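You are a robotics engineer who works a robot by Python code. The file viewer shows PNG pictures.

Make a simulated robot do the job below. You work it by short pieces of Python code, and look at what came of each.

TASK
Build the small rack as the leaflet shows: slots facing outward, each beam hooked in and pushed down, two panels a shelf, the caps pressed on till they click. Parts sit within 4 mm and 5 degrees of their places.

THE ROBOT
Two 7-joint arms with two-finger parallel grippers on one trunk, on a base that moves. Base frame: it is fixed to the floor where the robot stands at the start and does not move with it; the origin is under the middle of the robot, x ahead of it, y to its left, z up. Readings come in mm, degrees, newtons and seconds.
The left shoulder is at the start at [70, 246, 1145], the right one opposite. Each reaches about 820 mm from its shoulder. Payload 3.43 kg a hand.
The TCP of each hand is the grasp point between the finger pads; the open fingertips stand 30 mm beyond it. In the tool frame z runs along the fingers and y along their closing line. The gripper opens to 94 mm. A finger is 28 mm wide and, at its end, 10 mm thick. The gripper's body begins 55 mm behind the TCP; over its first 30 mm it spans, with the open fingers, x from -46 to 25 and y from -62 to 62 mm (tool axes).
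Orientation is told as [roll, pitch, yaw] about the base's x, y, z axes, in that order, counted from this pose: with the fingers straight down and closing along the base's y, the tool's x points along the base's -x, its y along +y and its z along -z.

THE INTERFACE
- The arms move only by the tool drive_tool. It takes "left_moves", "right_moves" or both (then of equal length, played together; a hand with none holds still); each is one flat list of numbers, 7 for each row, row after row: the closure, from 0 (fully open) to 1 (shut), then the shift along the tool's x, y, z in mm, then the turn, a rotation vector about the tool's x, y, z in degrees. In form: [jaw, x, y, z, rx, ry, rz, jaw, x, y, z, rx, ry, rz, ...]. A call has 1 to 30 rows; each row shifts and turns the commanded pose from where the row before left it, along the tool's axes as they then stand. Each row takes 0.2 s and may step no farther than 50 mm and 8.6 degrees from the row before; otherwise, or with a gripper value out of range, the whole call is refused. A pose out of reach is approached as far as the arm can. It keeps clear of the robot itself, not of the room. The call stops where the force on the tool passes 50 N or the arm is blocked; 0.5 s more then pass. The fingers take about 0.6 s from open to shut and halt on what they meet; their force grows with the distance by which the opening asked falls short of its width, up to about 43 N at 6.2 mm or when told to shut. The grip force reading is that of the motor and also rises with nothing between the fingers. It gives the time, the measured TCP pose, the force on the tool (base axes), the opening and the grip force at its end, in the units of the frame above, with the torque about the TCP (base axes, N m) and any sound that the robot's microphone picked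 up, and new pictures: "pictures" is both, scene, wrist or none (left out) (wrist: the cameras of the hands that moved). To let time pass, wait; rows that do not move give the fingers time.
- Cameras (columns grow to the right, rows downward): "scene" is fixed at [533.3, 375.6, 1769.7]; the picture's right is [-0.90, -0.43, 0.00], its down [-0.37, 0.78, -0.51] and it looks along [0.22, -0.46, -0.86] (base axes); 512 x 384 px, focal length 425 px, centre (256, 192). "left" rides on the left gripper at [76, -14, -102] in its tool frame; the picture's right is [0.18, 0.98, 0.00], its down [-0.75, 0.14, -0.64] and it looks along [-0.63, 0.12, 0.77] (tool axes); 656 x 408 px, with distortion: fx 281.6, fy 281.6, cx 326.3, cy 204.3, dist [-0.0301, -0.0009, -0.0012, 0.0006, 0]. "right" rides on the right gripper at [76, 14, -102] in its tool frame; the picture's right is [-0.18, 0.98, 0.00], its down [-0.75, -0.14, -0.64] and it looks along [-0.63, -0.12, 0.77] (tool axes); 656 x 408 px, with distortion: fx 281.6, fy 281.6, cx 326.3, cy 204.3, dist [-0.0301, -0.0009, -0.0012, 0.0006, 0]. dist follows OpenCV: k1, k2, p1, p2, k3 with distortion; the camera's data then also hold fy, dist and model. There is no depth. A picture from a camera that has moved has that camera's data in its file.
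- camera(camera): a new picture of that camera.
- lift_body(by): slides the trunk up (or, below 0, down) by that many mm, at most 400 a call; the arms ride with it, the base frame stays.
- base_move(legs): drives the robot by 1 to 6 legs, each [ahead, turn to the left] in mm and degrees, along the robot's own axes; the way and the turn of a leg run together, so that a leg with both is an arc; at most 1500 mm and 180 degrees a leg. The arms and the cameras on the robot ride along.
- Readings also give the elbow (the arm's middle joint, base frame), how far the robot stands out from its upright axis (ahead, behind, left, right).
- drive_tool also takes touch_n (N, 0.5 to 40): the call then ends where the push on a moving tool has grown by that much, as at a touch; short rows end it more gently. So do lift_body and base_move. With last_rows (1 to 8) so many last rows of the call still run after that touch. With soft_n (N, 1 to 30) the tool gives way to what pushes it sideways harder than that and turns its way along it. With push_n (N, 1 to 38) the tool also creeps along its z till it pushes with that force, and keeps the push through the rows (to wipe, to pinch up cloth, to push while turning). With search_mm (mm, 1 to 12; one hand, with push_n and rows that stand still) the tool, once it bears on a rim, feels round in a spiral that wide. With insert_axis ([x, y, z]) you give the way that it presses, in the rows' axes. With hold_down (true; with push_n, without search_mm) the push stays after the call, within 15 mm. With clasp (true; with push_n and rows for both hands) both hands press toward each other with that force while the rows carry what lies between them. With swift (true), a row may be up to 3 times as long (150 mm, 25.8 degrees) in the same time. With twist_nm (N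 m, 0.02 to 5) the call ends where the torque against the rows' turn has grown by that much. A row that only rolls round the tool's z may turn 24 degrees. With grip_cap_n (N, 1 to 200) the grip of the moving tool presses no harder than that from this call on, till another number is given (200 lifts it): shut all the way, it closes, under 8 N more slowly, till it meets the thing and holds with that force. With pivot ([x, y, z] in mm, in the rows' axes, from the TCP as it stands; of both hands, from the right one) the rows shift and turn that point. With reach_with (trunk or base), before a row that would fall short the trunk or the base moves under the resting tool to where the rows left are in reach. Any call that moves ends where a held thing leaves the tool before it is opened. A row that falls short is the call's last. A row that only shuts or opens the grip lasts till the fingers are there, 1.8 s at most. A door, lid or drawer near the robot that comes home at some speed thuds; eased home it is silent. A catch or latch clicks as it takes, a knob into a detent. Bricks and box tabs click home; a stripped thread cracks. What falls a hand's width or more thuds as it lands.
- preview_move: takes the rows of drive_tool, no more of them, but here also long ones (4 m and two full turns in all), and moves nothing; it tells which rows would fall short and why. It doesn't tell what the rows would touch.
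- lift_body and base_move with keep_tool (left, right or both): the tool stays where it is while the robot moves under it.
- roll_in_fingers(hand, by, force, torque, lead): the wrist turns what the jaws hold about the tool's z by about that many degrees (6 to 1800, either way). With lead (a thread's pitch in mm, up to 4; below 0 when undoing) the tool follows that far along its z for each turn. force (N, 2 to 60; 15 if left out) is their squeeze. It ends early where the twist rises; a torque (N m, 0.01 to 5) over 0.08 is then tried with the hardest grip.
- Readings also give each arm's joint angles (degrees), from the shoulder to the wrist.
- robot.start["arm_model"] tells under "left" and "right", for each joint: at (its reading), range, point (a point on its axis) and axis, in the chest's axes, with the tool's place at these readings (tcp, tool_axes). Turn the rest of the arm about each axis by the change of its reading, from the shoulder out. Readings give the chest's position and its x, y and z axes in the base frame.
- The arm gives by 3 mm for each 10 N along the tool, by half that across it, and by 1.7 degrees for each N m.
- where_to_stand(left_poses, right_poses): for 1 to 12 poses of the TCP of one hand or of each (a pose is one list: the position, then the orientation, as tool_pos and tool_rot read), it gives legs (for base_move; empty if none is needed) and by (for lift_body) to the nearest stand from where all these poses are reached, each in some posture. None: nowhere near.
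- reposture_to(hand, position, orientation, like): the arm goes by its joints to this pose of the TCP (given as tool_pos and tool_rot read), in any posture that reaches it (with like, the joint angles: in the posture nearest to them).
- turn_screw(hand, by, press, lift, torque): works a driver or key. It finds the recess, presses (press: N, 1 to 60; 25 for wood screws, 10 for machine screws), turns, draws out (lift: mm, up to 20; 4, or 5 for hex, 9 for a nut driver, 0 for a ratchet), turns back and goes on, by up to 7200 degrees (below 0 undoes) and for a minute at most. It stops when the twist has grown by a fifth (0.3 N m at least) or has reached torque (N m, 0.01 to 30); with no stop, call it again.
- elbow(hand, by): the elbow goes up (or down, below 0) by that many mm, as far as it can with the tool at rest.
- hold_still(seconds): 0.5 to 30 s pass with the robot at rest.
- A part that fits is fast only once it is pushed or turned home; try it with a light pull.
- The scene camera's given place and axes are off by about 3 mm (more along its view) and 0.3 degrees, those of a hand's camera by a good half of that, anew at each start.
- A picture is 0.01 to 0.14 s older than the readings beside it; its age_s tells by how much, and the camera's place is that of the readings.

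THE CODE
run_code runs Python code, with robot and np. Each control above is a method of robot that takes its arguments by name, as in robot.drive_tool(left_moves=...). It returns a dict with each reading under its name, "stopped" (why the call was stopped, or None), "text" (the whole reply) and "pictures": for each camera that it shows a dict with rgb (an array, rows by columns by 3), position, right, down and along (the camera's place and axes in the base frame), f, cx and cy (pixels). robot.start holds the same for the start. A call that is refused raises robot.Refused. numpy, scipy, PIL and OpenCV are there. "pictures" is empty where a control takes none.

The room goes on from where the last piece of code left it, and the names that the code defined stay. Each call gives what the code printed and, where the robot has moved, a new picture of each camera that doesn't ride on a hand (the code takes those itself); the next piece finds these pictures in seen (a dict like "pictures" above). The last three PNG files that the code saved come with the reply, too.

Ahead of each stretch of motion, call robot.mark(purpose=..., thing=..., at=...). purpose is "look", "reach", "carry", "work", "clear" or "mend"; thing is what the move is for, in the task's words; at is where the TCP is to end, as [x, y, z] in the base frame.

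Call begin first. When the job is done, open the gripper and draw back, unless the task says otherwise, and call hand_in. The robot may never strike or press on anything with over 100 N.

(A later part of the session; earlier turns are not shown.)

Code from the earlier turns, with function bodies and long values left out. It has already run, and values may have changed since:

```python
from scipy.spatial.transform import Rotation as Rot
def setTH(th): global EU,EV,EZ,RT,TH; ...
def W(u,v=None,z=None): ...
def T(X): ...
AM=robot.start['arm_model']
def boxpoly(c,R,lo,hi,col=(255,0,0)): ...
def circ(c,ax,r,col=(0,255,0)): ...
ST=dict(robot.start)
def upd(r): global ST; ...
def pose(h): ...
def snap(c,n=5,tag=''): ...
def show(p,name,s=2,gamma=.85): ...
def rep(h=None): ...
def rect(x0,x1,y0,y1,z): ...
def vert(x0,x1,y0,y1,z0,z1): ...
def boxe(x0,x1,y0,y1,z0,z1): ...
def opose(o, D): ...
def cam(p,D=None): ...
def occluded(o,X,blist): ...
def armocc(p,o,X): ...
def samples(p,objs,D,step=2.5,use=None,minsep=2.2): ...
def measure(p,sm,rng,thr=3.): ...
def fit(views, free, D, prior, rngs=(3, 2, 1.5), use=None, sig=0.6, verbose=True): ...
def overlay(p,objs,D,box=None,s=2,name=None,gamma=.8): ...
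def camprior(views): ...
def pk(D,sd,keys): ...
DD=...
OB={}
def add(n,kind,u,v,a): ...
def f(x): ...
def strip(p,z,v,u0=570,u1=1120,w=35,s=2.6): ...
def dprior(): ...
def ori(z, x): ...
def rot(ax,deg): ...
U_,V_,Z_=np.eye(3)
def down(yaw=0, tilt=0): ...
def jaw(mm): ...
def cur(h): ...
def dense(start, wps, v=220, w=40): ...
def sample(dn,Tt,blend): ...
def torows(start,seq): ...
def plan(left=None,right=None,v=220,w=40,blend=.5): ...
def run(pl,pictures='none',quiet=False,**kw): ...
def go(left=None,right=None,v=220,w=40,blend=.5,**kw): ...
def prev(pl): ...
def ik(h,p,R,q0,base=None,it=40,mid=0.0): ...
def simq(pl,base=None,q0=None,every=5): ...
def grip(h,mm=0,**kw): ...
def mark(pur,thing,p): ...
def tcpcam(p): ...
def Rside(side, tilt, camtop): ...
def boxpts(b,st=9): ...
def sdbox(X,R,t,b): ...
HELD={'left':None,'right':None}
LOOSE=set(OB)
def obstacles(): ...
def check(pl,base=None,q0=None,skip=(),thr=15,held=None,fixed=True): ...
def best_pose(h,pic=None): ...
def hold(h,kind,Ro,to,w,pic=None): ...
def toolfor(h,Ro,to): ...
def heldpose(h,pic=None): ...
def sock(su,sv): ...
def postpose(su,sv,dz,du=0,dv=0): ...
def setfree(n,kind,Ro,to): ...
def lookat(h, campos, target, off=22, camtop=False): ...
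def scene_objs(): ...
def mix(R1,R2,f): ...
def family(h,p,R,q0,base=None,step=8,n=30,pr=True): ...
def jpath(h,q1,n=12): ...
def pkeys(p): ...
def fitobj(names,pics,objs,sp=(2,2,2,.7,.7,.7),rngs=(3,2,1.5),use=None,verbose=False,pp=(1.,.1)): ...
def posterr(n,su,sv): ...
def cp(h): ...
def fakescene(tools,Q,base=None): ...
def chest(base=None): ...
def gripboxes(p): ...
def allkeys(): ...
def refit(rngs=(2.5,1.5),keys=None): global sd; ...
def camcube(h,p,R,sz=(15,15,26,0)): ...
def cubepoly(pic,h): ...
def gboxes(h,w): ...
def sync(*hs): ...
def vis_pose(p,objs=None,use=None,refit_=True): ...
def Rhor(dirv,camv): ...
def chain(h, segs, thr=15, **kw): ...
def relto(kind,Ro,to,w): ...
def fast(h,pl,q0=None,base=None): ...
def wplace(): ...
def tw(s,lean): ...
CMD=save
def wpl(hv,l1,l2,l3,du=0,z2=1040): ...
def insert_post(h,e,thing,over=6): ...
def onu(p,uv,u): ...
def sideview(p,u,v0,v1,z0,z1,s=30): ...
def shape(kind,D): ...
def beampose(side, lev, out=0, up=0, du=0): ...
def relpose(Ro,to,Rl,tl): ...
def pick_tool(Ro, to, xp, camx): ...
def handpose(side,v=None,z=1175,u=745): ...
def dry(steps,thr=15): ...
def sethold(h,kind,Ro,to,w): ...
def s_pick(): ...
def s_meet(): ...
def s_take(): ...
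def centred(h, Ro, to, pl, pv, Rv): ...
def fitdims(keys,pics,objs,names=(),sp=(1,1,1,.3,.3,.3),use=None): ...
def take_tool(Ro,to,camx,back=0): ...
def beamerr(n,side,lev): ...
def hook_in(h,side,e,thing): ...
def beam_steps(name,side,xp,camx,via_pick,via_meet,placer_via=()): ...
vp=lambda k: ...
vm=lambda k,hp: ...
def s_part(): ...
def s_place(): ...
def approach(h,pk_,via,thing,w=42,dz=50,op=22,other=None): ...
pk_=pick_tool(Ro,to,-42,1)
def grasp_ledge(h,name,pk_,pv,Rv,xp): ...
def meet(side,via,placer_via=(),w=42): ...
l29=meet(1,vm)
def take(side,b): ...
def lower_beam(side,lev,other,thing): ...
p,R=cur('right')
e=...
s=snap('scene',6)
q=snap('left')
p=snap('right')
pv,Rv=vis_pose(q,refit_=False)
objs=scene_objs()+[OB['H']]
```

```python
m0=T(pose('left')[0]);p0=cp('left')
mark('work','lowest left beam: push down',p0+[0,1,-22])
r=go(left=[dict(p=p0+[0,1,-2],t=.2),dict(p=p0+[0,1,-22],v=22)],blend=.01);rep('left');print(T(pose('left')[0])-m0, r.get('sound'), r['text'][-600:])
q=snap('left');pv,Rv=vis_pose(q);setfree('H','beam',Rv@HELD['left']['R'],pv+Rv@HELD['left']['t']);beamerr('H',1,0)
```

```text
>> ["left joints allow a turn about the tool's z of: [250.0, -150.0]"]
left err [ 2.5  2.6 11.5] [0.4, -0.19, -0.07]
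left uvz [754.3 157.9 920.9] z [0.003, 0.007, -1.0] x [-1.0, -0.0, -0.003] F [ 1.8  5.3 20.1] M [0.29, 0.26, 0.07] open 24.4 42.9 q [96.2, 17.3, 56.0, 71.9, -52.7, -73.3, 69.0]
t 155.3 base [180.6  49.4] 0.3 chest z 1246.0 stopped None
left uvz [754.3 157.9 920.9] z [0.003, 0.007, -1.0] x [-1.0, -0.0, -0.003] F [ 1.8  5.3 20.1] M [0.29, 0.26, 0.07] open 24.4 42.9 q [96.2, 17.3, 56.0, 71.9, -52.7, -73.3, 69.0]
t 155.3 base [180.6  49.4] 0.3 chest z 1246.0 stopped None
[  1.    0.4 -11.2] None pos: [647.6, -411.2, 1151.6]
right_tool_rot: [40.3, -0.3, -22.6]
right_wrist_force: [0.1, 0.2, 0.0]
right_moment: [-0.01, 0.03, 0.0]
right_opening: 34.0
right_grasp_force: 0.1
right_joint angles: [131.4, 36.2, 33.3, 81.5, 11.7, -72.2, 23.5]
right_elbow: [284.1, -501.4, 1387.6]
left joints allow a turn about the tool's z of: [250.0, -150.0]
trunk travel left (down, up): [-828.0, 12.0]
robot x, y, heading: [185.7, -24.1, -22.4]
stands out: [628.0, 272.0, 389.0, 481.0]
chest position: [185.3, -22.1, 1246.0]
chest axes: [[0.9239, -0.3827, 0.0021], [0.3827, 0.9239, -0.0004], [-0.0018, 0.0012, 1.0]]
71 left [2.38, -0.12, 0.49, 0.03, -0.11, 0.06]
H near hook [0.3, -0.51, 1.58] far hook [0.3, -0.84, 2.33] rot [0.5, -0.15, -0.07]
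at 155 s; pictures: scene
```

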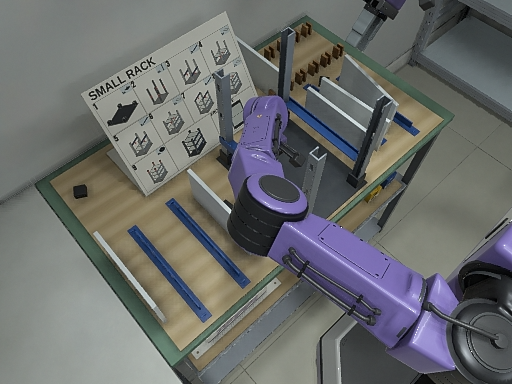

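```python
m0=T(pose('left')[0]);p0=cp('left')
mark('work','lowest left beam: light pull to check',p0+[0,9,10.5])
r=go(left=[dict(p=p0+[0,2,10.5],t=.4),dict(p=p0+[0,9,10.5],v=20)],blend=.01);rep('left');print(T(pose('left')[0])-m0)
q=snap('left');pv,Rv=vis_pose(q);setfree('H','beam',Rv@HELD['left']['R'],pv+Rv@HELD['left']['t']);beamerr('H',1,0)
```

```text
>> ["left joints allow a turn about the tool's z of: [250.0, -150.0]"]
left err [ 0.2 -3.2  1.5] [-0.4, -0.19, 0.02]
left uvz [752.  161.1 921.4] z [0.004, -0.007, -1.0] x [-1.0, -0.002, -0.003] F [ 0.7 -6.2  0.3] M [-0.18, -0.11, 0.16] open 24.4 42.9 q [95.3, 19.4, 57.6, 73.6, -54.7, -73.0, 69.2]
t 156.5 base [180.6  49.4] 0.2 chest z 1249.6 stopped None
left uvz [752.  161.1 921.4] z [0.004, -0.007, -1.0] x [-1.0, -0.002, -0.003] F [ 0.7 -6.2  0.3] M [-0.18, -0.11, 0.16] open 24.4 42.9 q [95.3, 19.4, 57.6, 73.6, -54.7, -73.0, 69.2]
t 156.5 base [180.6  49.4] 0.2 chest z 1249.6 stopped None
[-2.3  3.2  0.5]
72 left [1.04, -0.16, -0.61, 0.12, -0.05, -0.03]
H near hook [-0.47, 2.09, 1.69] far hook [-0.47, 1.83, 2.2] rot [-0.31, -0.1, -0.05]
at 157 s; pictures: scene
```

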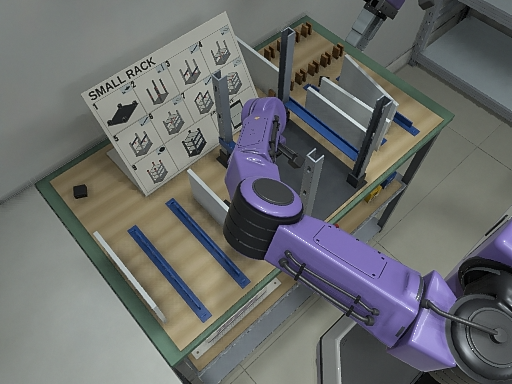

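```python
print(T(np.array(ST['left_elbow'])),T(np.array(ST['right_elbow'])),np.array(AM['left']['range']).round().tolist(),np.array(AM['right']['range']).round().tolist())
PD=18;PS=24
def panelpose(lev,far,sx,up=0,du=0):
    # built pose; local z (to the gripped edge) points to the robot; local x = sx*V
    R,t=opose(OB['B'],DD);z=-U_;x=sx*V_;Rl=np.stack([x,np.cross(z,x),z],1)
    return R@Rl,t+R@np.array([(63 if far else -63)+62+du,0,DD['bT']+95+90*lev-10+1.5+3+5+up])
print(U_,V_,T(panelpose(0,1,1)[1]),T(panelpose(0,1,1)[0][:,0]))
def panel_tool(Ro,to,camx):
    x=np.array([camx,0,0.]);z=np.array([0,0,-1.]);return relpose(Ro,to,np.stack([x,np.cross(z,x),z],1),(-camx*PS,0,DD['nH']-PD))
for n in ['n2','n5']:
    Ro,to=opose(OB[n],DD);k=panel_tool(Ro,to,-1);print(n,k['p'],T(k['R'][:,0]),T(Ro[:,0]))
for h in ['left','right']:
  for sx in (1,-1):
    for far in (1,0):
        Ro,to=panelpose(0,far,sx);k=panel_tool(Ro,to,-1)
        print(h,'cam side v',round(T(k['R'][:,0])[1]),'far',far,k['p'])
        q0=np.array(ST[h+'_joint angles'],float)
        q,e_,pts=ik(h,W(*k['p']),k['R'],q0,it=300);print('   ',np.round(q).astype(int),round(e_,1),np.round(pts[3]),np.round(pts[5]))
```

```text
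[ 533.1  370.  1259.2] [ 449.8 -352.  1390.6] [[-66.0, 170.0], [-23.0, 147.0], [-147.0, 147.0], [2.0, 144.0], [-164.0, 164.0], [-164.0, 164.0], [-172.0, 172.0]] [[-66.0, 170.0], [-23.0, 147.0], [-147.0, 147.0], [2.0, 144.0], [-164.0, 164.0], [-164.0, 164.0], [-172.0, 172.0]]
[1. 0. 0.] [0. 1. 0.] [878.4  56.5 909.8] [-0.  1.  0.]
n2 [778.7 295.5 916.1] [-1. -0.  0.] [1. 0. 0.]
n5 [ 792.8 -255.6  916.1] [-1.   0.2  0. ] [ 1.  -0.2  0. ]
left cam side v -1 far 1 [772.5  80.3 909.8]
    [   6   -4  147   78 -107   39   -2] 0.0 [305. 260. 966.] [583.  80. 910.]
left cam side v -1 far 0 [646.5  80.2 909.8]
    [ -19   -4  147   99 -122   37    1] 0.0 [179. 260. 970.] [457.  80. 910.]
left cam side v 1 far 1 [772.6  32.3 909.8]
    [  86  -21   20   71 -131 -100   95] 0.0 [ 514.  181. 1203.] [583.  32. 910.]
left cam side v 1 far 0 [646.6  32.2 909.8]
    [  87  -22   26   92 -113 -131  114] 0.0 [ 512.  173. 1209.] [457.  32. 910.]
right cam side v -1 far 1 [772.5  80.3 909.8]
    [  85  -23   20   69  -10   99 -147] 0.0 [ 511.  -74. 1199.] [583.  80. 910.]
right cam side v -1 far 0 [646.5  80.2 909.8]
    [  86  -23   27   90  -29  131 -163] 0.0 [ 510.  -71. 1205.] [457.  80. 910.]
right cam side v 1 far 1 [772.6  32.3 909.8]
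    [ 59  13  70  77 -63  94   3] 0.0 [ 493. -236. 1091.] [583.  32. 910.]
right cam side v 1 far 0 [646.6  32.2 909.8]
    [ 59  16  60  97 -78 124 -14] 0.0 [ 488. -251. 1088.] [457.  32. 910.]
at 157 s; pictures: none, as the robot has not moved
```

```python
def panel_steps(h,n,lev,far,sx,camx=-1,zc=1175,lift=140,via=None):
    Ro,to=opose(OB[n],DD);k=panel_tool(Ro,to,camx)
    def hold():
        sethold(h,'panel',Ro,to,10);LOOSE.discard(n)
    def carry():
        top=zc-(909.8+90*lev);du=-14 if far else 14
        a=toolfor(h,*panelpose(lev,far,sx,up=top,du=du));b=toolfor(h,*panelpose(lev,far,sx,up=22,du=du));c=toolfor(h,*panelpose(lev,far,sx,up=0))
        w=[dict(p=k['p']+[0,0,lift])]+(via(k,a) if via else [])+[a,dict(a,p=a['p']-[0,0,50]),b,c]
        return {h:w,'name':'carry %s'%n,'skip':('R0','L0')}
    return k,hold,carry
setfree('L0','beam',*beampose(1,0,up=1.5));LOOSE.add('L0')
def trial(h,n,far,sx,via=None,lift=140):
    k,hold,carry=panel_steps(h,n,0,far,sx,via=via,lift=lift)
    def rel(): HELD['left']=None
    pre=[dict(p=cp('left')+[0,-4,0],j=jaw(40)),dict(p=cp('left')+[0,-4,90])] if h=='left' else []
    print('==',h,n,'far',far,'sx',sx)
    dry([rel,{h:pre+[dict(k,p=k['p']+[0,0,90],j=jaw(34)),k],'name':'reach','skip':(n,'L0')},hold,carry],thr=14)
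for sx in(1,-1):
    trial('left','n2',1,sx,lift=200);trial('right','n5',0,sx,lift=200)
```

```text
== left n2 far 1 sx 1
reach rows 10 ik err 0.0 joint margin {'left': [43, 2, 0]} end q {'left': [94, 33, 58, 69, -54, -74, 53]}
  near: 
carry n2 rows 29 ik err 398.6 joint margin {'left': [0, 7, 16]} end q {'left': [6, -4, 147, 78, -107, 39, -2]}
  near: left held-PFR 3.2@28; left held-PFL 3.3@15; left held-c2 8.5@0; left held-table 9.1@0; left cam-PNR 10.0@22; left wrist-PNL 13.0@28
== right n5 far 0 sx 1
reach rows 10 ik err 0.0 joint margin {'right': [39, 1, 0]} end q {'right': [108, 16, 13, 63, -10, -56, 32]}
  near: 
carry n5 rows 29 ik err 0.0 joint margin {'right': [0, 2, 13]} end q {'right': [86, -23, 27, 90, -113, -131, 112]}
  near: left wrist-right_held -54.3@22; left fore-right_held -50.3@22; right held-left_flange -19.2@23; right held-left_cam -15.0@24; right held-left_body -12.7@25; right held-left_finger -6.7@27; left body-right_held -4.7@25; left finger-right_held -4.6@25; right held-left_tip -3.3@28; left tip-right_held -2.9@28; left flange-right_held -1.5@23; left cam-right_held -0.7@24; right held-PNL 3.0@28; right held-PNR 3.1@28; right held-table 9.4@0; right held-m4 10.0@0; right held-m5 13.3@0
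== left n2 far 1 sx -1
reach rows 10 ik err 0.0 joint margin {'left': [43, 2, 0]} end q {'left': [94, 33, 58, 69, -54, -74, 53]}
  near: 
carry n2 rows 29 ik err 0.0 joint margin {'left': [8, 2, 28]} end q {'left': [83, -15, 28, 71, -139, -102, 90]}
  near: left held-PFL -0.9@12; left held-PFR 3.2@28; left fore-PNL 4.1@25; left held-c2 8.5@0; left held-table 9.1@0; left cam-PNL 10.0@21; left wrist-PNR 12.7@28
== right n5 far 0 sx -1
reach rows 10 ik err 0.0 joint margin {'right': [39, 1, 0]} end q {'right': [108, 16, 13, 63, -10, -56, 32]}
  near: 
carry n5 rows 28 ik err 0.0 joint margin {'right': [0, 2, 20]} end q {'right': [90, -23, 21, 97, -26, 132, 25]}
  near: left wrist-right_held -56.0@21; left fore-right_held -52.0@21; right held-left_flange -22.9@22; right held-left_cam -15.0@23; right held-left_body -11.0@24; right held-left_finger -6.7@26; left flange-right_held -4.7@22; left body-right_held -3.9@23; right held-left_tip -3.3@27; left finger-right_held -2.9@24; left tip-right_held -2.9@27; left cam-right_held -2.8@23; right held-PNL 3.0@27; right held-PNR 3.1@27; right body-PNR 6.8@16; right held-table 9.2@0; right held-m4 9.9@0; right held-m5 13.1@0
at 157 s; pictures: none, as the robot has not moved
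```

```python
for h,sx,far,q0 in [('left',-1,1,[83,-15,28,71,-139,-102,90]),('left',1,1,[6,-4,147,78,-107,39,-2]),('right',-1,0,[59,16,60,97,-78,124,-14]),('right',1,0,[86,-23,27,90,-113,-131,112])]:
    k=panel_tool(*panelpose(0,far,sx),-1);print(h,'cam side',round(T(k['R'][:,0])[1]),'far',far)
    family(h,W(*k['p']),k['R'],np.array(q0,float),step=10);
```

```text
left cam side 1 far 1
[  85  -19   23   71 -133 -101   94] e0.0 elbow [ 517.  190. 1199.]
[  80  -11   34   71 -145 -103   87] e0.0 elbow [ 524.  225. 1178.]
[  75   -4   44   71 -156 -102   79] e0.0 elbow [ 522.  255. 1153.]
left cam side -1 far 1
[   6   -4  147   78 -107   39   -2] e0.0 elbow [305. 260. 966.]
[ 12   4 137  78 -98  49  -5] e0.0 elbow [331. 294. 970.]
[ 19  10 125  78 -90  59  -6] e0.0 elbow [362. 323. 983.]
[ 28  15 112  78 -84  68  -5] e0.0 elbow [ 396.  343. 1002.]
[ 38  17  99  78 -78  77  -3] e0.0 elbow [ 429.  354. 1027.]
[ 48  18  85  78 -71  86  -1] e0.0 elbow [ 460.  356. 1057.]
[ 58  16  72  78 -64  93   3] e0.0 elbow [ 487.  348. 1089.]
[ 67  12  59  78 -56  99   8] e0.0 elbow [ 510.  330. 1122.]
[ 75   6  46  78 -47 103  14] e0.0 elbow [ 526.  303. 1155.]
[ 81  -2  35  78 -36 105  22] e0.0 elbow [ 533.  269. 1183.]
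[ 86 -10  25  78 -25 104  31] e0.0 elbow [ 531.  232. 1205.]
[ 90 -19  16  78 -13 102  40] e0.0 elbow [ 522.  194. 1220.]
right cam side 1 far 0
[ 89 -20  23  97 -30 133  22] e0.0 elbow [ 518.  -85. 1219.]
[ 85 -12  28  97 -43 137  11] e0.0 elbow [ 528. -122. 1200.]
[ 80  -4  35  97 -55 138   1] e0.0 elbow [ 531. -161. 1175.]
[ 73   5  44  97 -66 135  -7] e0.0 elbow [ 522. -201. 1143.]
[ 64  13  54  97 -75 128 -12] e0.0 elbow [ 502. -236. 1107.]
[ 54  18  66  97 -81 119 -15] e0.0 elbow [ 472. -262. 1071.]
[ 43  22  78  97 -86 109 -16] e0.0 elbow [ 436. -277. 1039.]
[ 31  23  90  97 -90  99 -17] e0.0 elbow [ 397. -282. 1012.]
[ 20  22 102  97 -94  88 -16] e0.0 elbow [ 355. -278.  989.]
[ 10  19 113  97 -98  77 -15] e0.0 elbow [ 311. -264.  972.]
[   0   14  124   97 -103   66  -13] e0.0 elbow [ 268. -241.  962.]
[  -9    7  134   97 -109   54  -10] e0.0 elbow [ 229. -210.  960.]
[ -16   -1  143   97 -118   43   -4] e0.0 elbow [ 196. -172.  965.]
right cam side -1 far 0
[  86  -23   27   90 -113 -131  112] e0.0 elbow [ 510.  -71. 1205.]
[  80  -13   35   90 -125 -135  104] e0.0 elbow [ 521. -114. 1176.]
[  74   -6   43   90 -138 -134   95] e0.0 elbow [ 520. -149. 1147.]
[  67    1   50   90 -150 -131   85] e0.0 elbow [ 511. -177. 1119.]
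[  61    5   58   90 -163 -127   76] e0.0 elbow [ 497. -199. 1093.]
at 157 s; pictures: none, as the robot has not moved
```

```python
import time
from scipy.optimize import minimize
_g=np.array([[x,y,z] for x in np.linspace(-110,110,12) for y in(0,) for z in np.linspace(0,124,7)],float)
def boxes(skip=()):
    B=[(np.array([u,v,970.]),np.array([12,12,156.])) for u in(613.4,893.3) for v in(156.3,-43.7)]
    for n in('n1','n2','n3','n4','n5','n6'):
        if n in LOOSE and n not in skip and OB[n].get('free') is None and n+'.a' in DD:
            a=abs(np.radians(DD[n+'.a']));B.append((np.array([DD[n+'.u'],DD[n+'.v'],872.]),np.array([111,5+110*np.sin(a),62.])))
    B.append((np.array([1030,178,938.]),np.array([80,212,128.])));return B
def pclear(pl,h,held,B,i0=0,i1=None):
    m=1e9
    for p,R,j in pl[h][i0:i1]:
        P=p+(held['t']+_g@held['R'].T)@R.T;P=np.stack([P@EU,P@EV,P[:,2]],1)+(T(p)-np.array([p@EU,p@EV,p[2]]))
        for c,s in B: m=min(m,np.linalg.norm(np.maximum(np.abs(P-c)-s,0),axis=1).min()-5)
    return m
def carry_search(h,n,lev,far,sx,q0,qd,camx=-1,zc=1170,N=250,seed=0,lift=70,x0=None):
    rng=np.random.default_rng(seed);Ro,to=opose(OB[n],DD);k=panel_tool(Ro,to,camx)
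    save=(dict(CMD),dict(HELD));CMD[h]=(W(*k['p']),k['R']);sethold(h,'panel',Ro,to,10);hd=HELD[h];B=boxes((n,))
    du=-14 if far else 14;a=toolfor(h,*panelpose(lev,far,sx,up=zc-(909.8+90*lev),du=du));b=toolfor(h,*panelpose(lev,far,sx,up=22,du=du))
    def wps(x):
        p1=k['p']+[0,0,lift]
        v1=dict(p=p1*.8+a['p']*.2+[0,0,90]+x[0:3]*40,R=Rot.from_rotvec(np.radians(x[3:6]*15)).as_matrix()@mix(k['R'],a['R'],.35))
        v2=dict(p=p1*.35+a['p']*.65+[0,0,70]+x[6:9]*40,R=Rot.from_rotvec(np.radians(x[9:12]*15)).as_matrix()@mix(k['R'],a['R'],.75))
        return [dict(p=p1),v1,v2,a]
    def cost(x,pr=False):
        pl=plan(**{h:wps(x)},w=42);q,mm,me,m6,dq,nr=fast(h,pl,q0);c=pclear(pl,h,hd,B,2)
        q2=ik(h,W(*b['p']),b['R'],q,it=60)[0];L=sum(np.linalg.norm(pl[h][i+1][0]-pl[h][i][0]) for i in range(nr-1))
        J=np.linalg.norm(q2-qd)*.5+max(0,25-c)*4+max(0,dq-14)*2+max(0,10-mm)*3+me*5+nr*1.5+L*.05+.3*x@x
        if pr: print(h,n,'top q',np.round(q).astype(int),'end q',np.round(q2).astype(int),'clear',round(c),'dq',dq,'rows',nr,'L',round(L),'J',round(J,1))
        return J
    try:
        m=np.zeros(12) if x0 is None else x0.copy();sg=np.ones(12)*(1. if x0 is None else .5);best=(cost(m),m);t0=time.time()
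        for it in range(N//25):
            X=m+sg*rng.standard_normal((25,12));C=np.array([cost(x) for x in X]);o=np.argsort(C)[:6]
            if C[o[0]]<best[0]: best=(C[o[0]],X[o[0]])
            sg=.7*sg+.3*np.sqrt(((X[o]-m)**2).mean(0));m=X[o].mean(0)
        cost(best[1],True);w=wps(best[1]);print('time',round(time.time()-t0),[np.round(x['p']).tolist() for x in w])
    finally:
        CMD.update(save[0]);HELD.update(save[1])
    return w,best[1]
wl,xl=carry_search('left','n2',0,1,1,np.array([94,33,58,69,-54,-74,53.]),np.array([48,18,85,78,-71,86,-1.]),N=200)
```

```text
left n2 top q [ 54  25 111 114 -54  94 -44] end q [ 39  20  97  86 -76  82  -8] clear 35 dq 18 rows 24 L 434 J 81.6
time 18 [[779.0, 295.0, 986.0], [753.0, 312.0, 1097.0], [759.0, 236.0, 1174.0], [759.0, 80.0, 1170.0]]
at 157 s; pictures: none, as the robot has not moved
```

```python
wr,xr=carry_search('right','n5',0,0,-1,np.array([108,16,13,63,-10,-56,32.]),np.array([48,20,72,97,-83,114,-15.]),N=300,zc=1160)
wl,xl=carry_search('left','n2',0,1,1,np.array([94,33,58,69,-54,-74,53.]),np.array([48,18,85,78,-71,86,-1.]),N=200,zc=1160,x0=xl)
```

```text
right n5 top q [ 70  27  88 128 -65 126 -47] end q [ 54  20  69 100 -79 116 -16] clear 28 dq 15 rows 26 L 554 J 81.0
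time 23 [[793.0, -256.0, 986.0], [851.0, -270.0, 1126.0], [696.0, -44.0, 1165.0], [661.0, 32.0, 1160.0]]
left n2 top q [ 65  28  99 113 -51  99 -36] end q [ 49  21  85  86 -71  89  -6] clear 26 dq 16 rows 22 L 424 J 67.3
time 14 [[779.0, 295.0, 986.0], [775.0, 293.0, 1125.0], [732.0, 195.0, 1168.0], [759.0, 80.0, 1160.0]]
at 157 s; pictures: none, as the robot has not moved
```

```python
kl=panel_tool(*opose(OB['n2'],DD),-1);kr=panel_tool(*opose(OB['n5'],DD),-1)
p0=cp('left')+[0,-5,-1]
mark('clear','lowest left beam: let go',p0)
go(left=[dict(p=p0,t=.2),dict(j=jaw(40),t=.4)],blend=.01,quiet=True);rep('left');HELD['left']=None
pl=plan(left=[dict(p=p0+[0,0,65],v=150),dict(p=(p0+kl['p'])/2+[0,0,100]),dict(kl,p=kl['p']+[0,0,65],j=jaw(34))],right=[dict(kr,p=kr['p']+[0,0,100]),dict(kr,p=kr['p']+[0,0,65],j=jaw(34))]);check(pl,thr=14);r=prev(pl)
```

```text
>> ["left joints allow a turn about the tool's z of: [250.0, -150.0]"]
left uvz [752.  160.1 919.5] z [0.002, 0.003, -1.0] x [-1.0, -0.003, -0.002] F [-0.3 -0.9 -0.8] M [-0.02, 0.05, -0.01] open 40.2 0.1 q [95.2, 18.6, 57.3, 73.0, -54.5, -73.2, 69.5]
t 157.4 base [180.6  49.4] 0.3 chest z 1249.2 stopped None
rows 9 ik err 0.0 joint margin {'left': [42, 2, 0], 'right': [39, 1, 2]} end q {'left': [102, 35, 58, 75, -50, -81, 57], 'right': [118, 18, 13, 69, -9, -61, 34]}
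  near: left tip-L0 6.0@0; left finger-L0 9.2@0
9 rows: every row is in reach
at 158 s; pictures: scene
```

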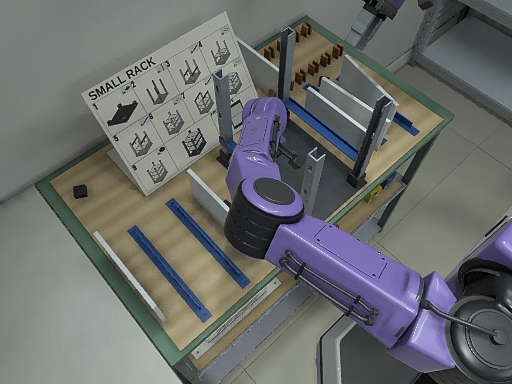

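```python
mark('reach','panels for the lowest shelf',kl['p']);run(pl);rep()
a=snap('left');b=snap('right');s=snap('scene',8)
objs=scene_objs();fitobj([],[a,b],objs,pp=(.7,.07))
fitobj(['L0','R0'],[a,b,s],objs,sp=(1,1,1,.3,.3,.3),pp=(.7,.07),rngs=(2,1.5));beamerr('L0',1,0);beamerr('R0',-1,0)
overlay(a,objs,DD,name='a.png');overlay(b,objs,DD,name='b.png');overlay(s,objs,DD,(190,20,400,250),5,name='c.png',gamma=.7)
```

```text
>> ["left joints allow a turn about the tool's z of: [240.0, -170.0]", "right joints allow a turn about the tool's z of: [170.0, -230.0]"]
left err [1.4 2.9 1.4] [0.2, -0.1, -0.12]
left uvz [780.1 298.4 982.5] z [0.002, 0.003, -1.0] x [-1.0, -0.002, -0.002] F [ 0.1  0.4 -0.3] M [-0.01, -0.0, 0.0] open 34.2 0.1 q [102.3, 35.3, 57.6, 74.6, -49.3, -81.7, 56.3]
t 160.2 base [180.6  49.4] 0.3 chest z 1244.4 stopped None
right err [-0.5 -1.2  0.3] [0.22, 0.06, 0.26]
right uvz [ 792.3 -256.7  981.4] z [-0.001, 0.004, -1.0] x [-0.983, 0.182, 0.002] F [ 0.9  0.7 -0.1] M [0.01, 0.0, -0.02] open 34.0 0.1 q [118.7, 18.2, 13.2, 69.3, -8.9, -61.6, 33.8]
t 160.2 base [180.6  49.4] 0.3 chest z 1244.4 stopped None
left uvz [780.1 298.4 982.5] z [0.002, 0.003, -1.0] x [-1.0, -0.002, -0.002] F [ 0.1  0.4 -0.3] M [-0.01, -0.0, 0.0] open 34.2 0.1 q [102.3, 35.3, 57.6, 74.6, -49.3, -81.7, 56.3]
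right uvz [ 792.3 -256.7  981.4] z [-0.001, 0.004, -1.0] x [-0.983, 0.182, 0.002] F [ 0.9  0.7 -0.1] M [0.01, 0.0, -0.02] open 34.0 0.1 q [118.7, 18.2, 13.2, 69.3, -8.9, -61.6, 33.8]
t 160.2 base [180.6  49.4] 0.3 chest z 1244.4 stopped None
73 left [0.42, -0.79, -0.64, 0.05, -0.04, -0.01]
74 right [-0.26, 1.62, 0.36, 0.03, 0.01, 0.06]
L0.u 753.78(0.71), L0.v 171.37(0.45), L0.z 901.19(0.68), L0.ru 0.06(0.28), L0.rv -0.02(0.25), L0.rz 0.06(0.18)
R0.u 754.25(0.55), R0.v -58.10(0.39), R0.z 901.42(0.46), R0.ru -0.05(0.28), R0.rv -0.06(0.22), R0.rz -0.08(0.20)
73 left [0.42, -0.79, -0.63, 0.05, -0.03, -0.01]
74 right [-0.24, 1.63, 0.33, 0.02, 0.01, 0.06]
L0 near hook [0.53, 0.91, 0.83] far hook [0.53, 1.22, 0.92] rot [0.06, -0.02, 0.06]
R0 near hook [0.7, -0.19, 0.95] far hook [0.7, -0.57, 1.26] rot [-0.05, -0.06, -0.08]
at 160 s; pictures: scene, a.png, b.png, c.png
```

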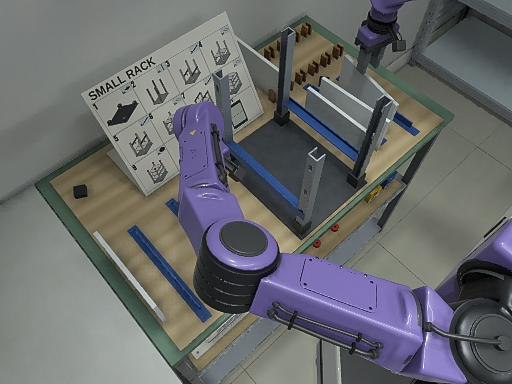

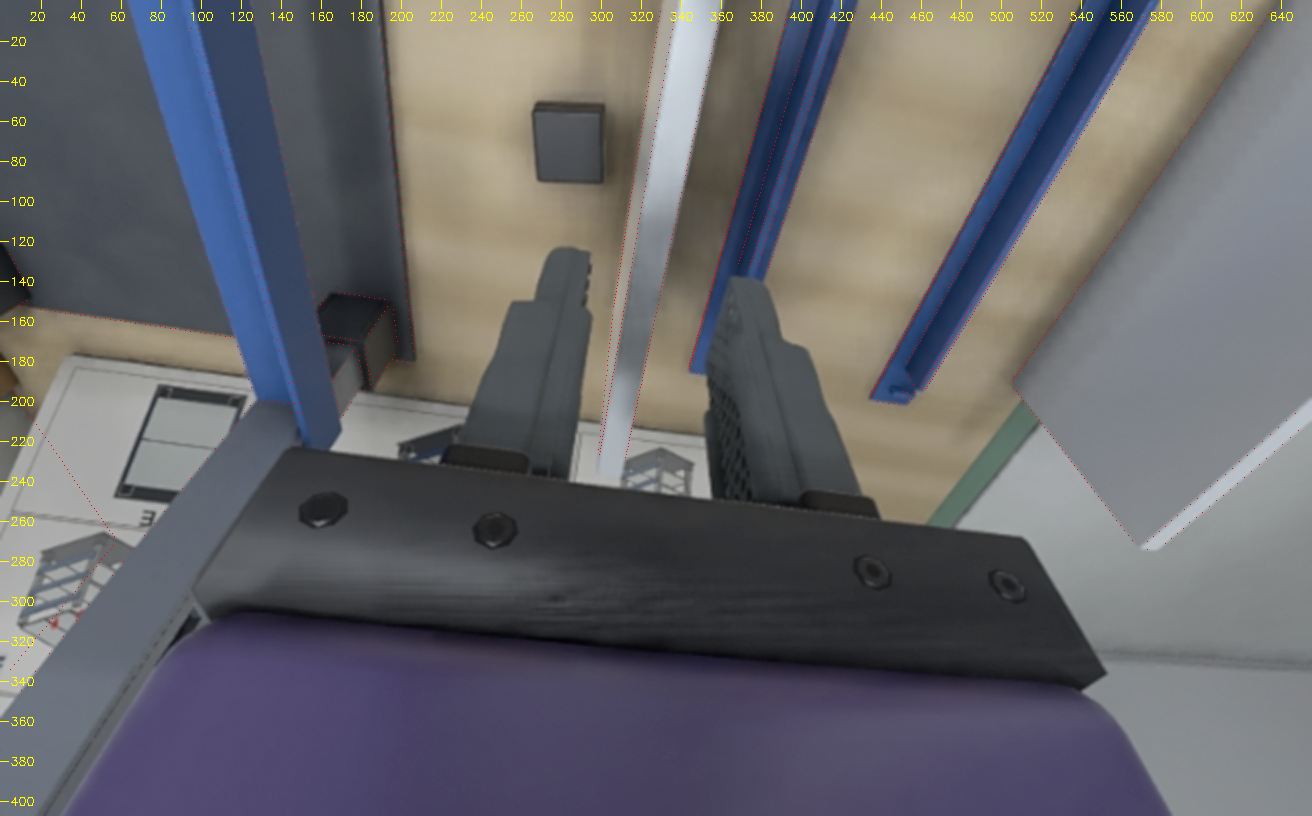

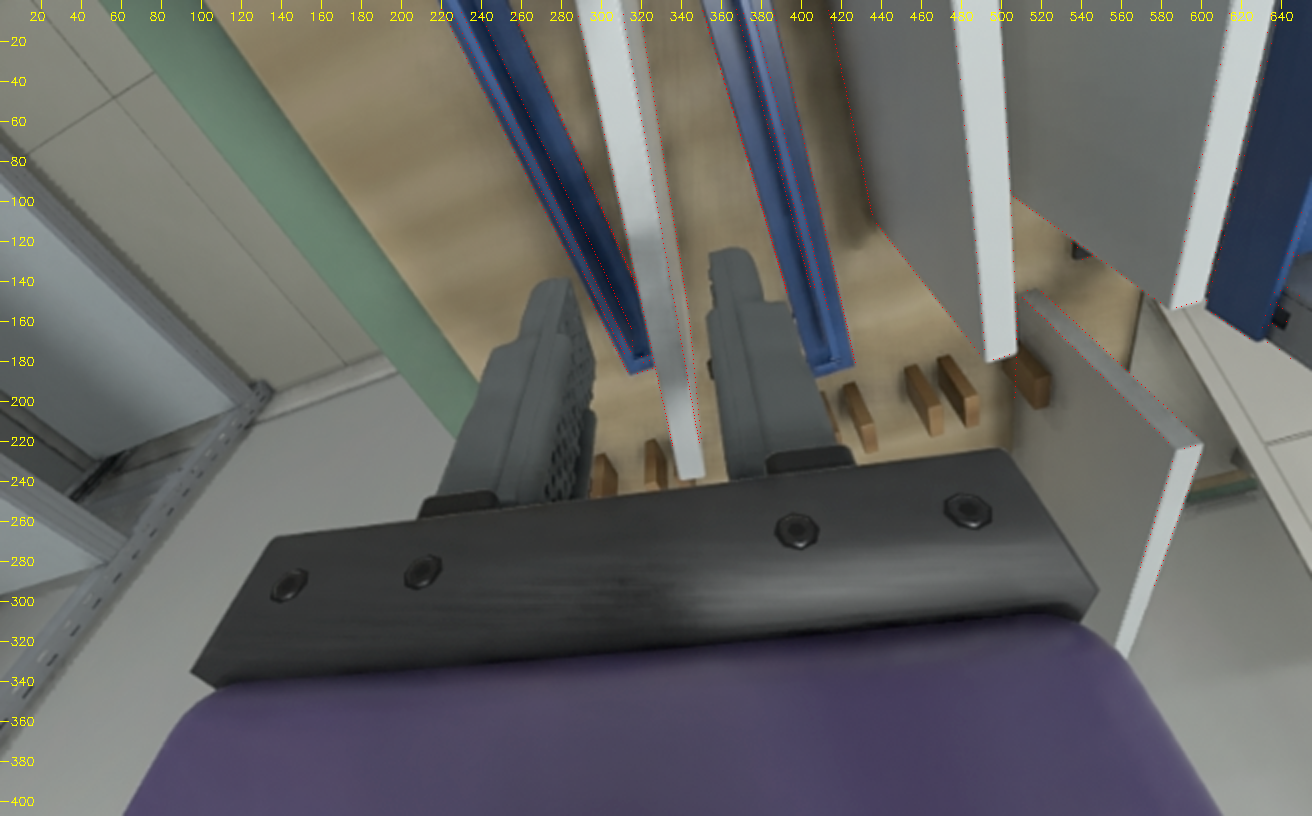

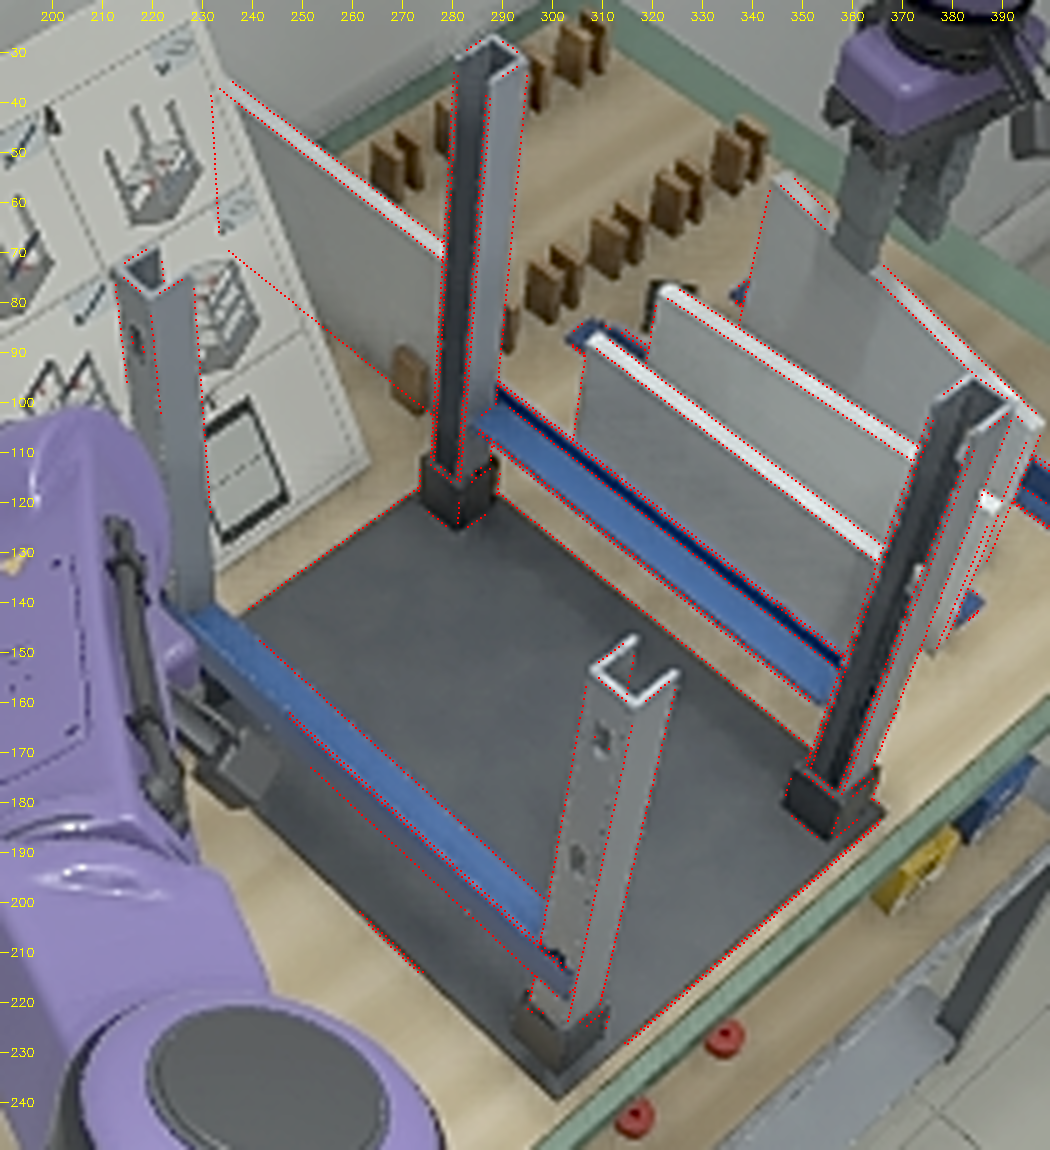

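```python
fitobj(['PFL','PNL','PFR','PNR','L0','R0','n2','n5'],[a,b,s],objs,sp=(1,1,.5,.6,.6,.5),pp=(.7,.07),rngs=(2.5,1.5))
for n,su,sv in[('PFL',1,1),('PNL',-1,1),('PFR',1,-1),('PNR',-1,-1)]: posterr(n,su,sv)
def resync(h,pic):
    pv,Rv=vis_pose(pic,refit_=False);pv=(2*pv+pose(h)[0])/3
    CMD[h]=(pv,cur(h)[1] if np.degrees(Rot.from_matrix(Rv@cur(h)[1].T).magnitude())<.5 else Rv)
kl=panel_tool(*opose(OB['n2'],DD),-1);kr=panel_tool(*opose(OB['n5'],DD),-1)
resync('left',a);resync('right',b);print(cp('left')-kl['p'],cp('right')-kr['p'])
mark('reach','panels for the lowest shelf',kl['p'])
go(left=[dict(kl,v=110,j=jaw(24))],right=[dict(kr,v=110,j=jaw(24))],blend=.3)
a=snap('left');b=snap('right');fitobj([],[a,b],scene_objs(),pp=(.7,.07))
for h,pc,k in(('left',a,kl),('right',b,kr)):
    pv,Rv=vis_pose(pc,refit_=False);print(h,np.round(T(pv)-k['p'],2),np.round(T(Rot.from_matrix(Rv@k['R'].T).as_rotvec(degrees=True)),2).tolist())
overlay(a,objs,DD,name='a.png');overlay(b,objs,DD,name='b.png')
```

```text
PFL.u 893.43(0.82), PFL.v 144.10(0.54), PFL.z 814.66(0.49), PFL.ru -0.06(0.17), PFL.rv 0.09(0.23), PFL.rz -0.30(0.44)
PNL.u 613.39(0.76), PNL.v 144.32(0.87), PNL.z 815.34(0.50), PNL.ru 0.05(0.21), PNL.rv 0.07(0.18), PNL.rz 0.08(0.48)
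PFR.u 893.65(0.66), PFR.v -31.60(0.72), PFR.z 815.35(0.37), PFR.ru -0.17(0.32), PFR.rv 0.03(0.27), PFR.rz 0.17(0.48)
PNR.u 613.61(0.81), PNR.v -31.89(0.94), PNR.z 814.95(0.50), PNR.ru -0.36(0.35), PNR.rv -0.04(0.28), PNR.rz 0.01(0.50)
L0.u 753.94(0.77), L0.v 171.47(0.34), L0.z 901.08(0.45), L0.ru 0.33(0.44), L0.rv -0.05(0.36), L0.rz 0.03(0.25)
R0.u 754.24(0.60), R0.v -57.98(0.40), R0.z 901.36(0.38), R0.ru -0.12(0.48), R0.rv -0.06(0.29), R0.rz -0.09(0.24)
n2.u 754.69(0.99), n2.v 295.60(0.17), n2.a 0.04(0.14)
n5.u 769.15(0.71), n5.v -251.30(0.23), n5.a -10.80(0.13)
73 left [0.43, -0.65, -0.62, 0.04, -0.03, -0.03]
74 right [-0.56, 1.64, 0.46, 0.03, 0.01, 0.05]
PFL foot offset [0.28, -0.59, -0.66] tilt [-0.06, 0.09, -0.34]
PNL foot offset [0.01, -0.01, 0.04] tilt [0.05, 0.07, 0.08]
PFR foot offset [0.24, 0.14, 0.07] tilt [-0.17, 0.03, 0.17]
PNR foot offset [0.02, 0.21, -0.29] tilt [-0.36, -0.04, 0.01]
[ 1.2  1.7 65.7] [-0.7 -0.9 65.5]
>> ["left joints allow a turn about the tool's z of: [230.0, -170.0]", "right joints allow a turn about the tool's z of: [170.0, -230.0]"]
left err [-1.  -0.6  0. ] [0.2, 0.2, -0.04]
left uvz [777.7 295.1 916.1] z [-0.003, 0.003, -1.0] x [-1.0, -0.0, 0.003] F [ 0.4  0.5 -0.7] M [0.02, -0.0, -0.02] open 24.3 0.0 q [93.3, 32.6, 58.5, 69.4, -54.8, -75.1, 53.5]
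t 161.5 base [180.6  49.4] 0.3 chest z 1249.4 stopped None
right err [ 0.1 -0.4  0.4] [0.23, 0.16, 0.2]
right uvz [ 792.8 -256.2  916.5] z [-0.003, 0.004, -1.0] x [-0.983, 0.184, 0.003] F [0.5 0.  0.4] M [0.02, -0.0, 0.02] open 23.4 0.0 q [108.4, 16.7, 13.7, 63.4, -9.7, -56.1, 31.2]
t 161.5 base [180.6  49.4] 0.3 chest z 1249.4 stopped None
76 left [1.29, 0.53, 0.84, 0.02, -0.06, -0.05]
77 right [-0.44, 0.04, 0.87, 0.0, 0.09, -0.04]
left [ 0.4 -0.8  0.3] [0.1, 0.12, -0.13]
right [-0.8  0.9  0.9] [0.17, 0.18, 0.09]
at 162 s; pictures: scene, a.png, b.png
```

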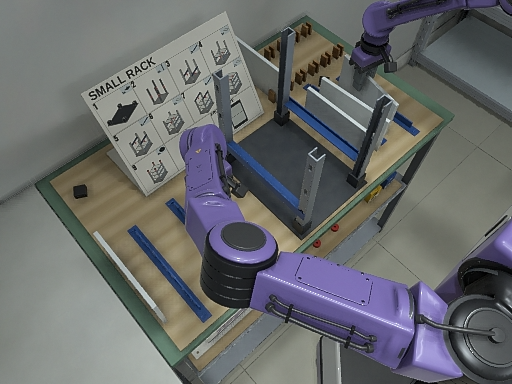

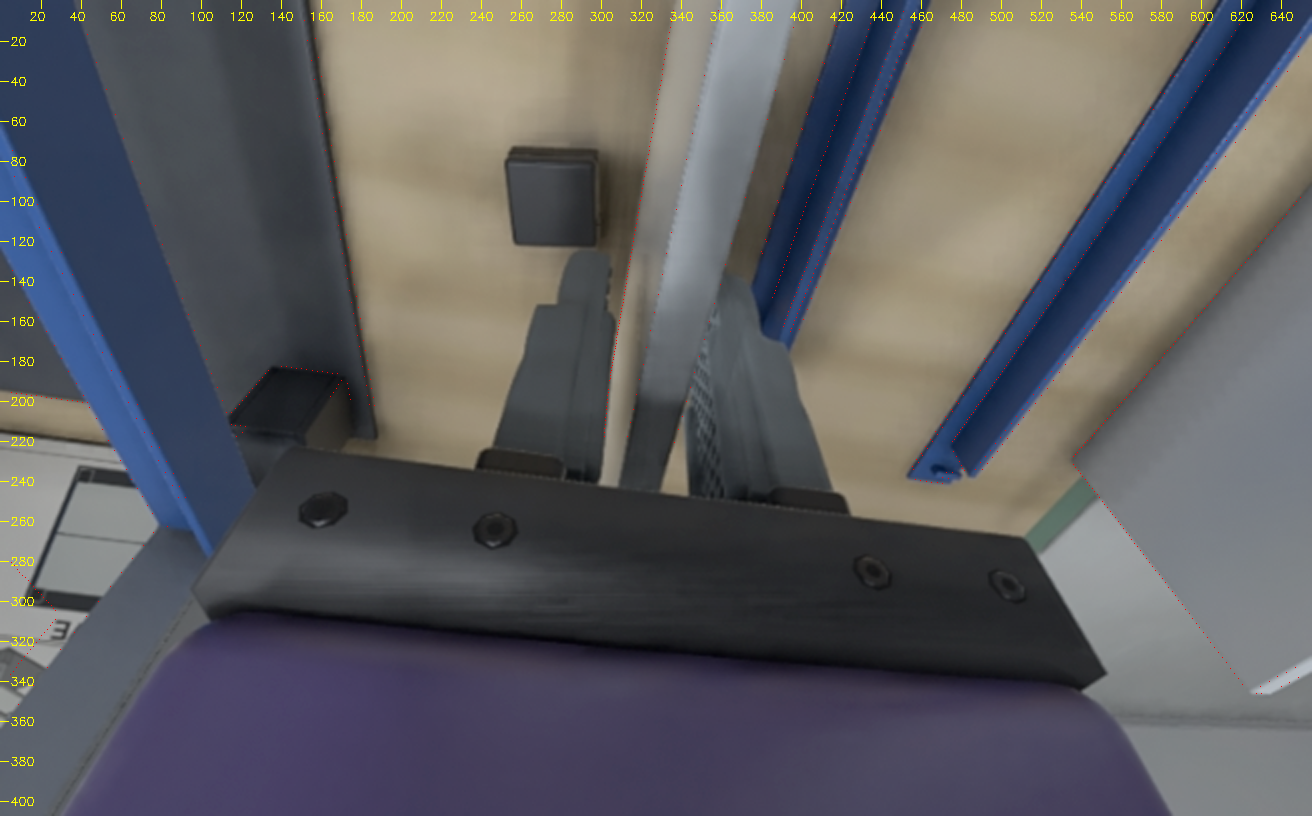

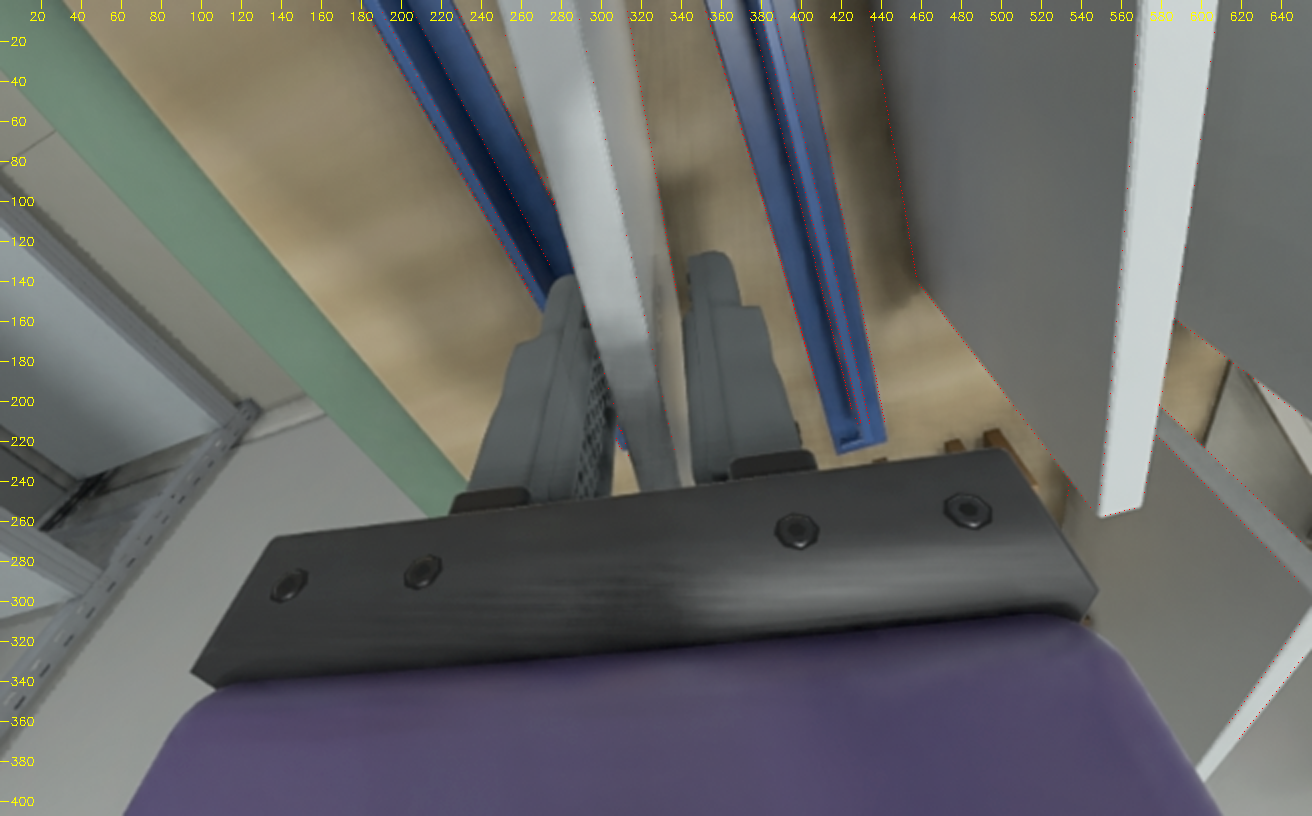

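```python
r=go(left=[dict(j=1,t=.2)],right=[dict(j=1,t=.2)],blend=.01)
def held_panel(h,n,pc):
    pv,Rv=vis_pose(pc,refit_=False);Ro,to=opose(OB[n],DD);y=Rv[:,1]*np.sign(Rv[:,1]@Ro[:,1]);pl_=np.array([(Ro.T@(pv-to))[0],0,DD['nH']-PD]);c=to+Ro@pl_
    z=Ro[:,2]-y*(Ro[:,2]@y);z/=np.linalg.norm(z);R2=np.stack([np.cross(y,z),y,z],1);t2=centred(h,R2,c-R2@pl_,pl_,pv,Rv)
    CMD[h]=(pv,Rv);sethold(h,'panel',R2,t2,10);LOOSE.discard(n);print(h,'held',np.round(HELD[h]['t'],2).tolist())
held_panel('left','n2',a);held_panel('right','n5',b)
def topwps(h,w,lev,far,sx,zc=1160):
    return w[:-1]+[toolfor(h,*panelpose(lev,far,sx,up=zc-(909.8+90*lev),du=-14 if far else 14))]
pl=plan(left=topwps('left',wl,0,1,1),w=42);check(pl,thr=25);r=prev(pl);print(r['text'])
```

```text
>> ["left joints allow a turn about the tool's z of: [230.0, -170.0]", "right joints allow a turn about the tool's z of: [170.0, -230.0]"]
left err [-1.2 -0.7  0.5] [0.2, 0.2, -0.04]
left uvz [777.5 294.9 916.6] z [-0.003, 0.003, -1.0] x [-1.0, -0.0, 0.003] F [0.6 0.1 0.3] M [-0.0, 0.01, 0.01] open 14.1 41.8 q [93.4, 32.6, 58.5, 69.4, -54.7, -75.1, 53.5]
t 162.6 base [180.6  49.4] 0.3 chest z 1249.3 stopped None
right err [ 0.1 -0.3  0.3] [0.12, 0.08, 0.2]
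right uvz [ 792.8 -256.1  916.4] z [-0.001, 0.002, -1.0] x [-0.983, 0.184, 0.002] F [ 0.4 -0.4  1. ] M [-0.02, 0.02, -0.01] open 13.9 41.8 q [108.3, 16.6, 13.7, 63.2, -9.6, -56.2, 31.2]
t 162.6 base [180.6  49.4] 0.3 chest z 1249.3 stopped None
left held [24.17, 0.0, 106.16]
right held [22.65, 0.0, 106.8]
rows 22 ik err 0.0 joint margin {'left': [17, 4, 16]} end q {'left': [70, 29, 94, 113, -49, 101, -33]}
  near: left wrist-PNL -5.9@19; left fore-PNL -1.9@19; left flange-PNL -0.2@18; left cam-PNL 0.5@16; left held-c2 8.1@0; left held-table 9.3@0; left body-PNL 15.9@18
22 rows: every row is in reach
every row is in reach
at 163 s; pictures: scene
```

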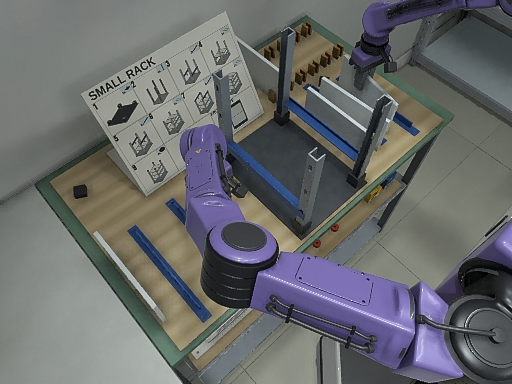

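```python
r=robot.camera(camera='left');print({k:v for k,v in r.items() if 'open' in k or 'grasp' in k}, r['text'][:1500])
a=snap('left');b=snap('right');overlay(a,objs,DD,(200,60,480,260),4,name='a.png');overlay(b,objs,DD,(200,60,480,260),4,name='b.png')
```

```text
{} taken
at 163 s; pictures: a.png, b.png
```

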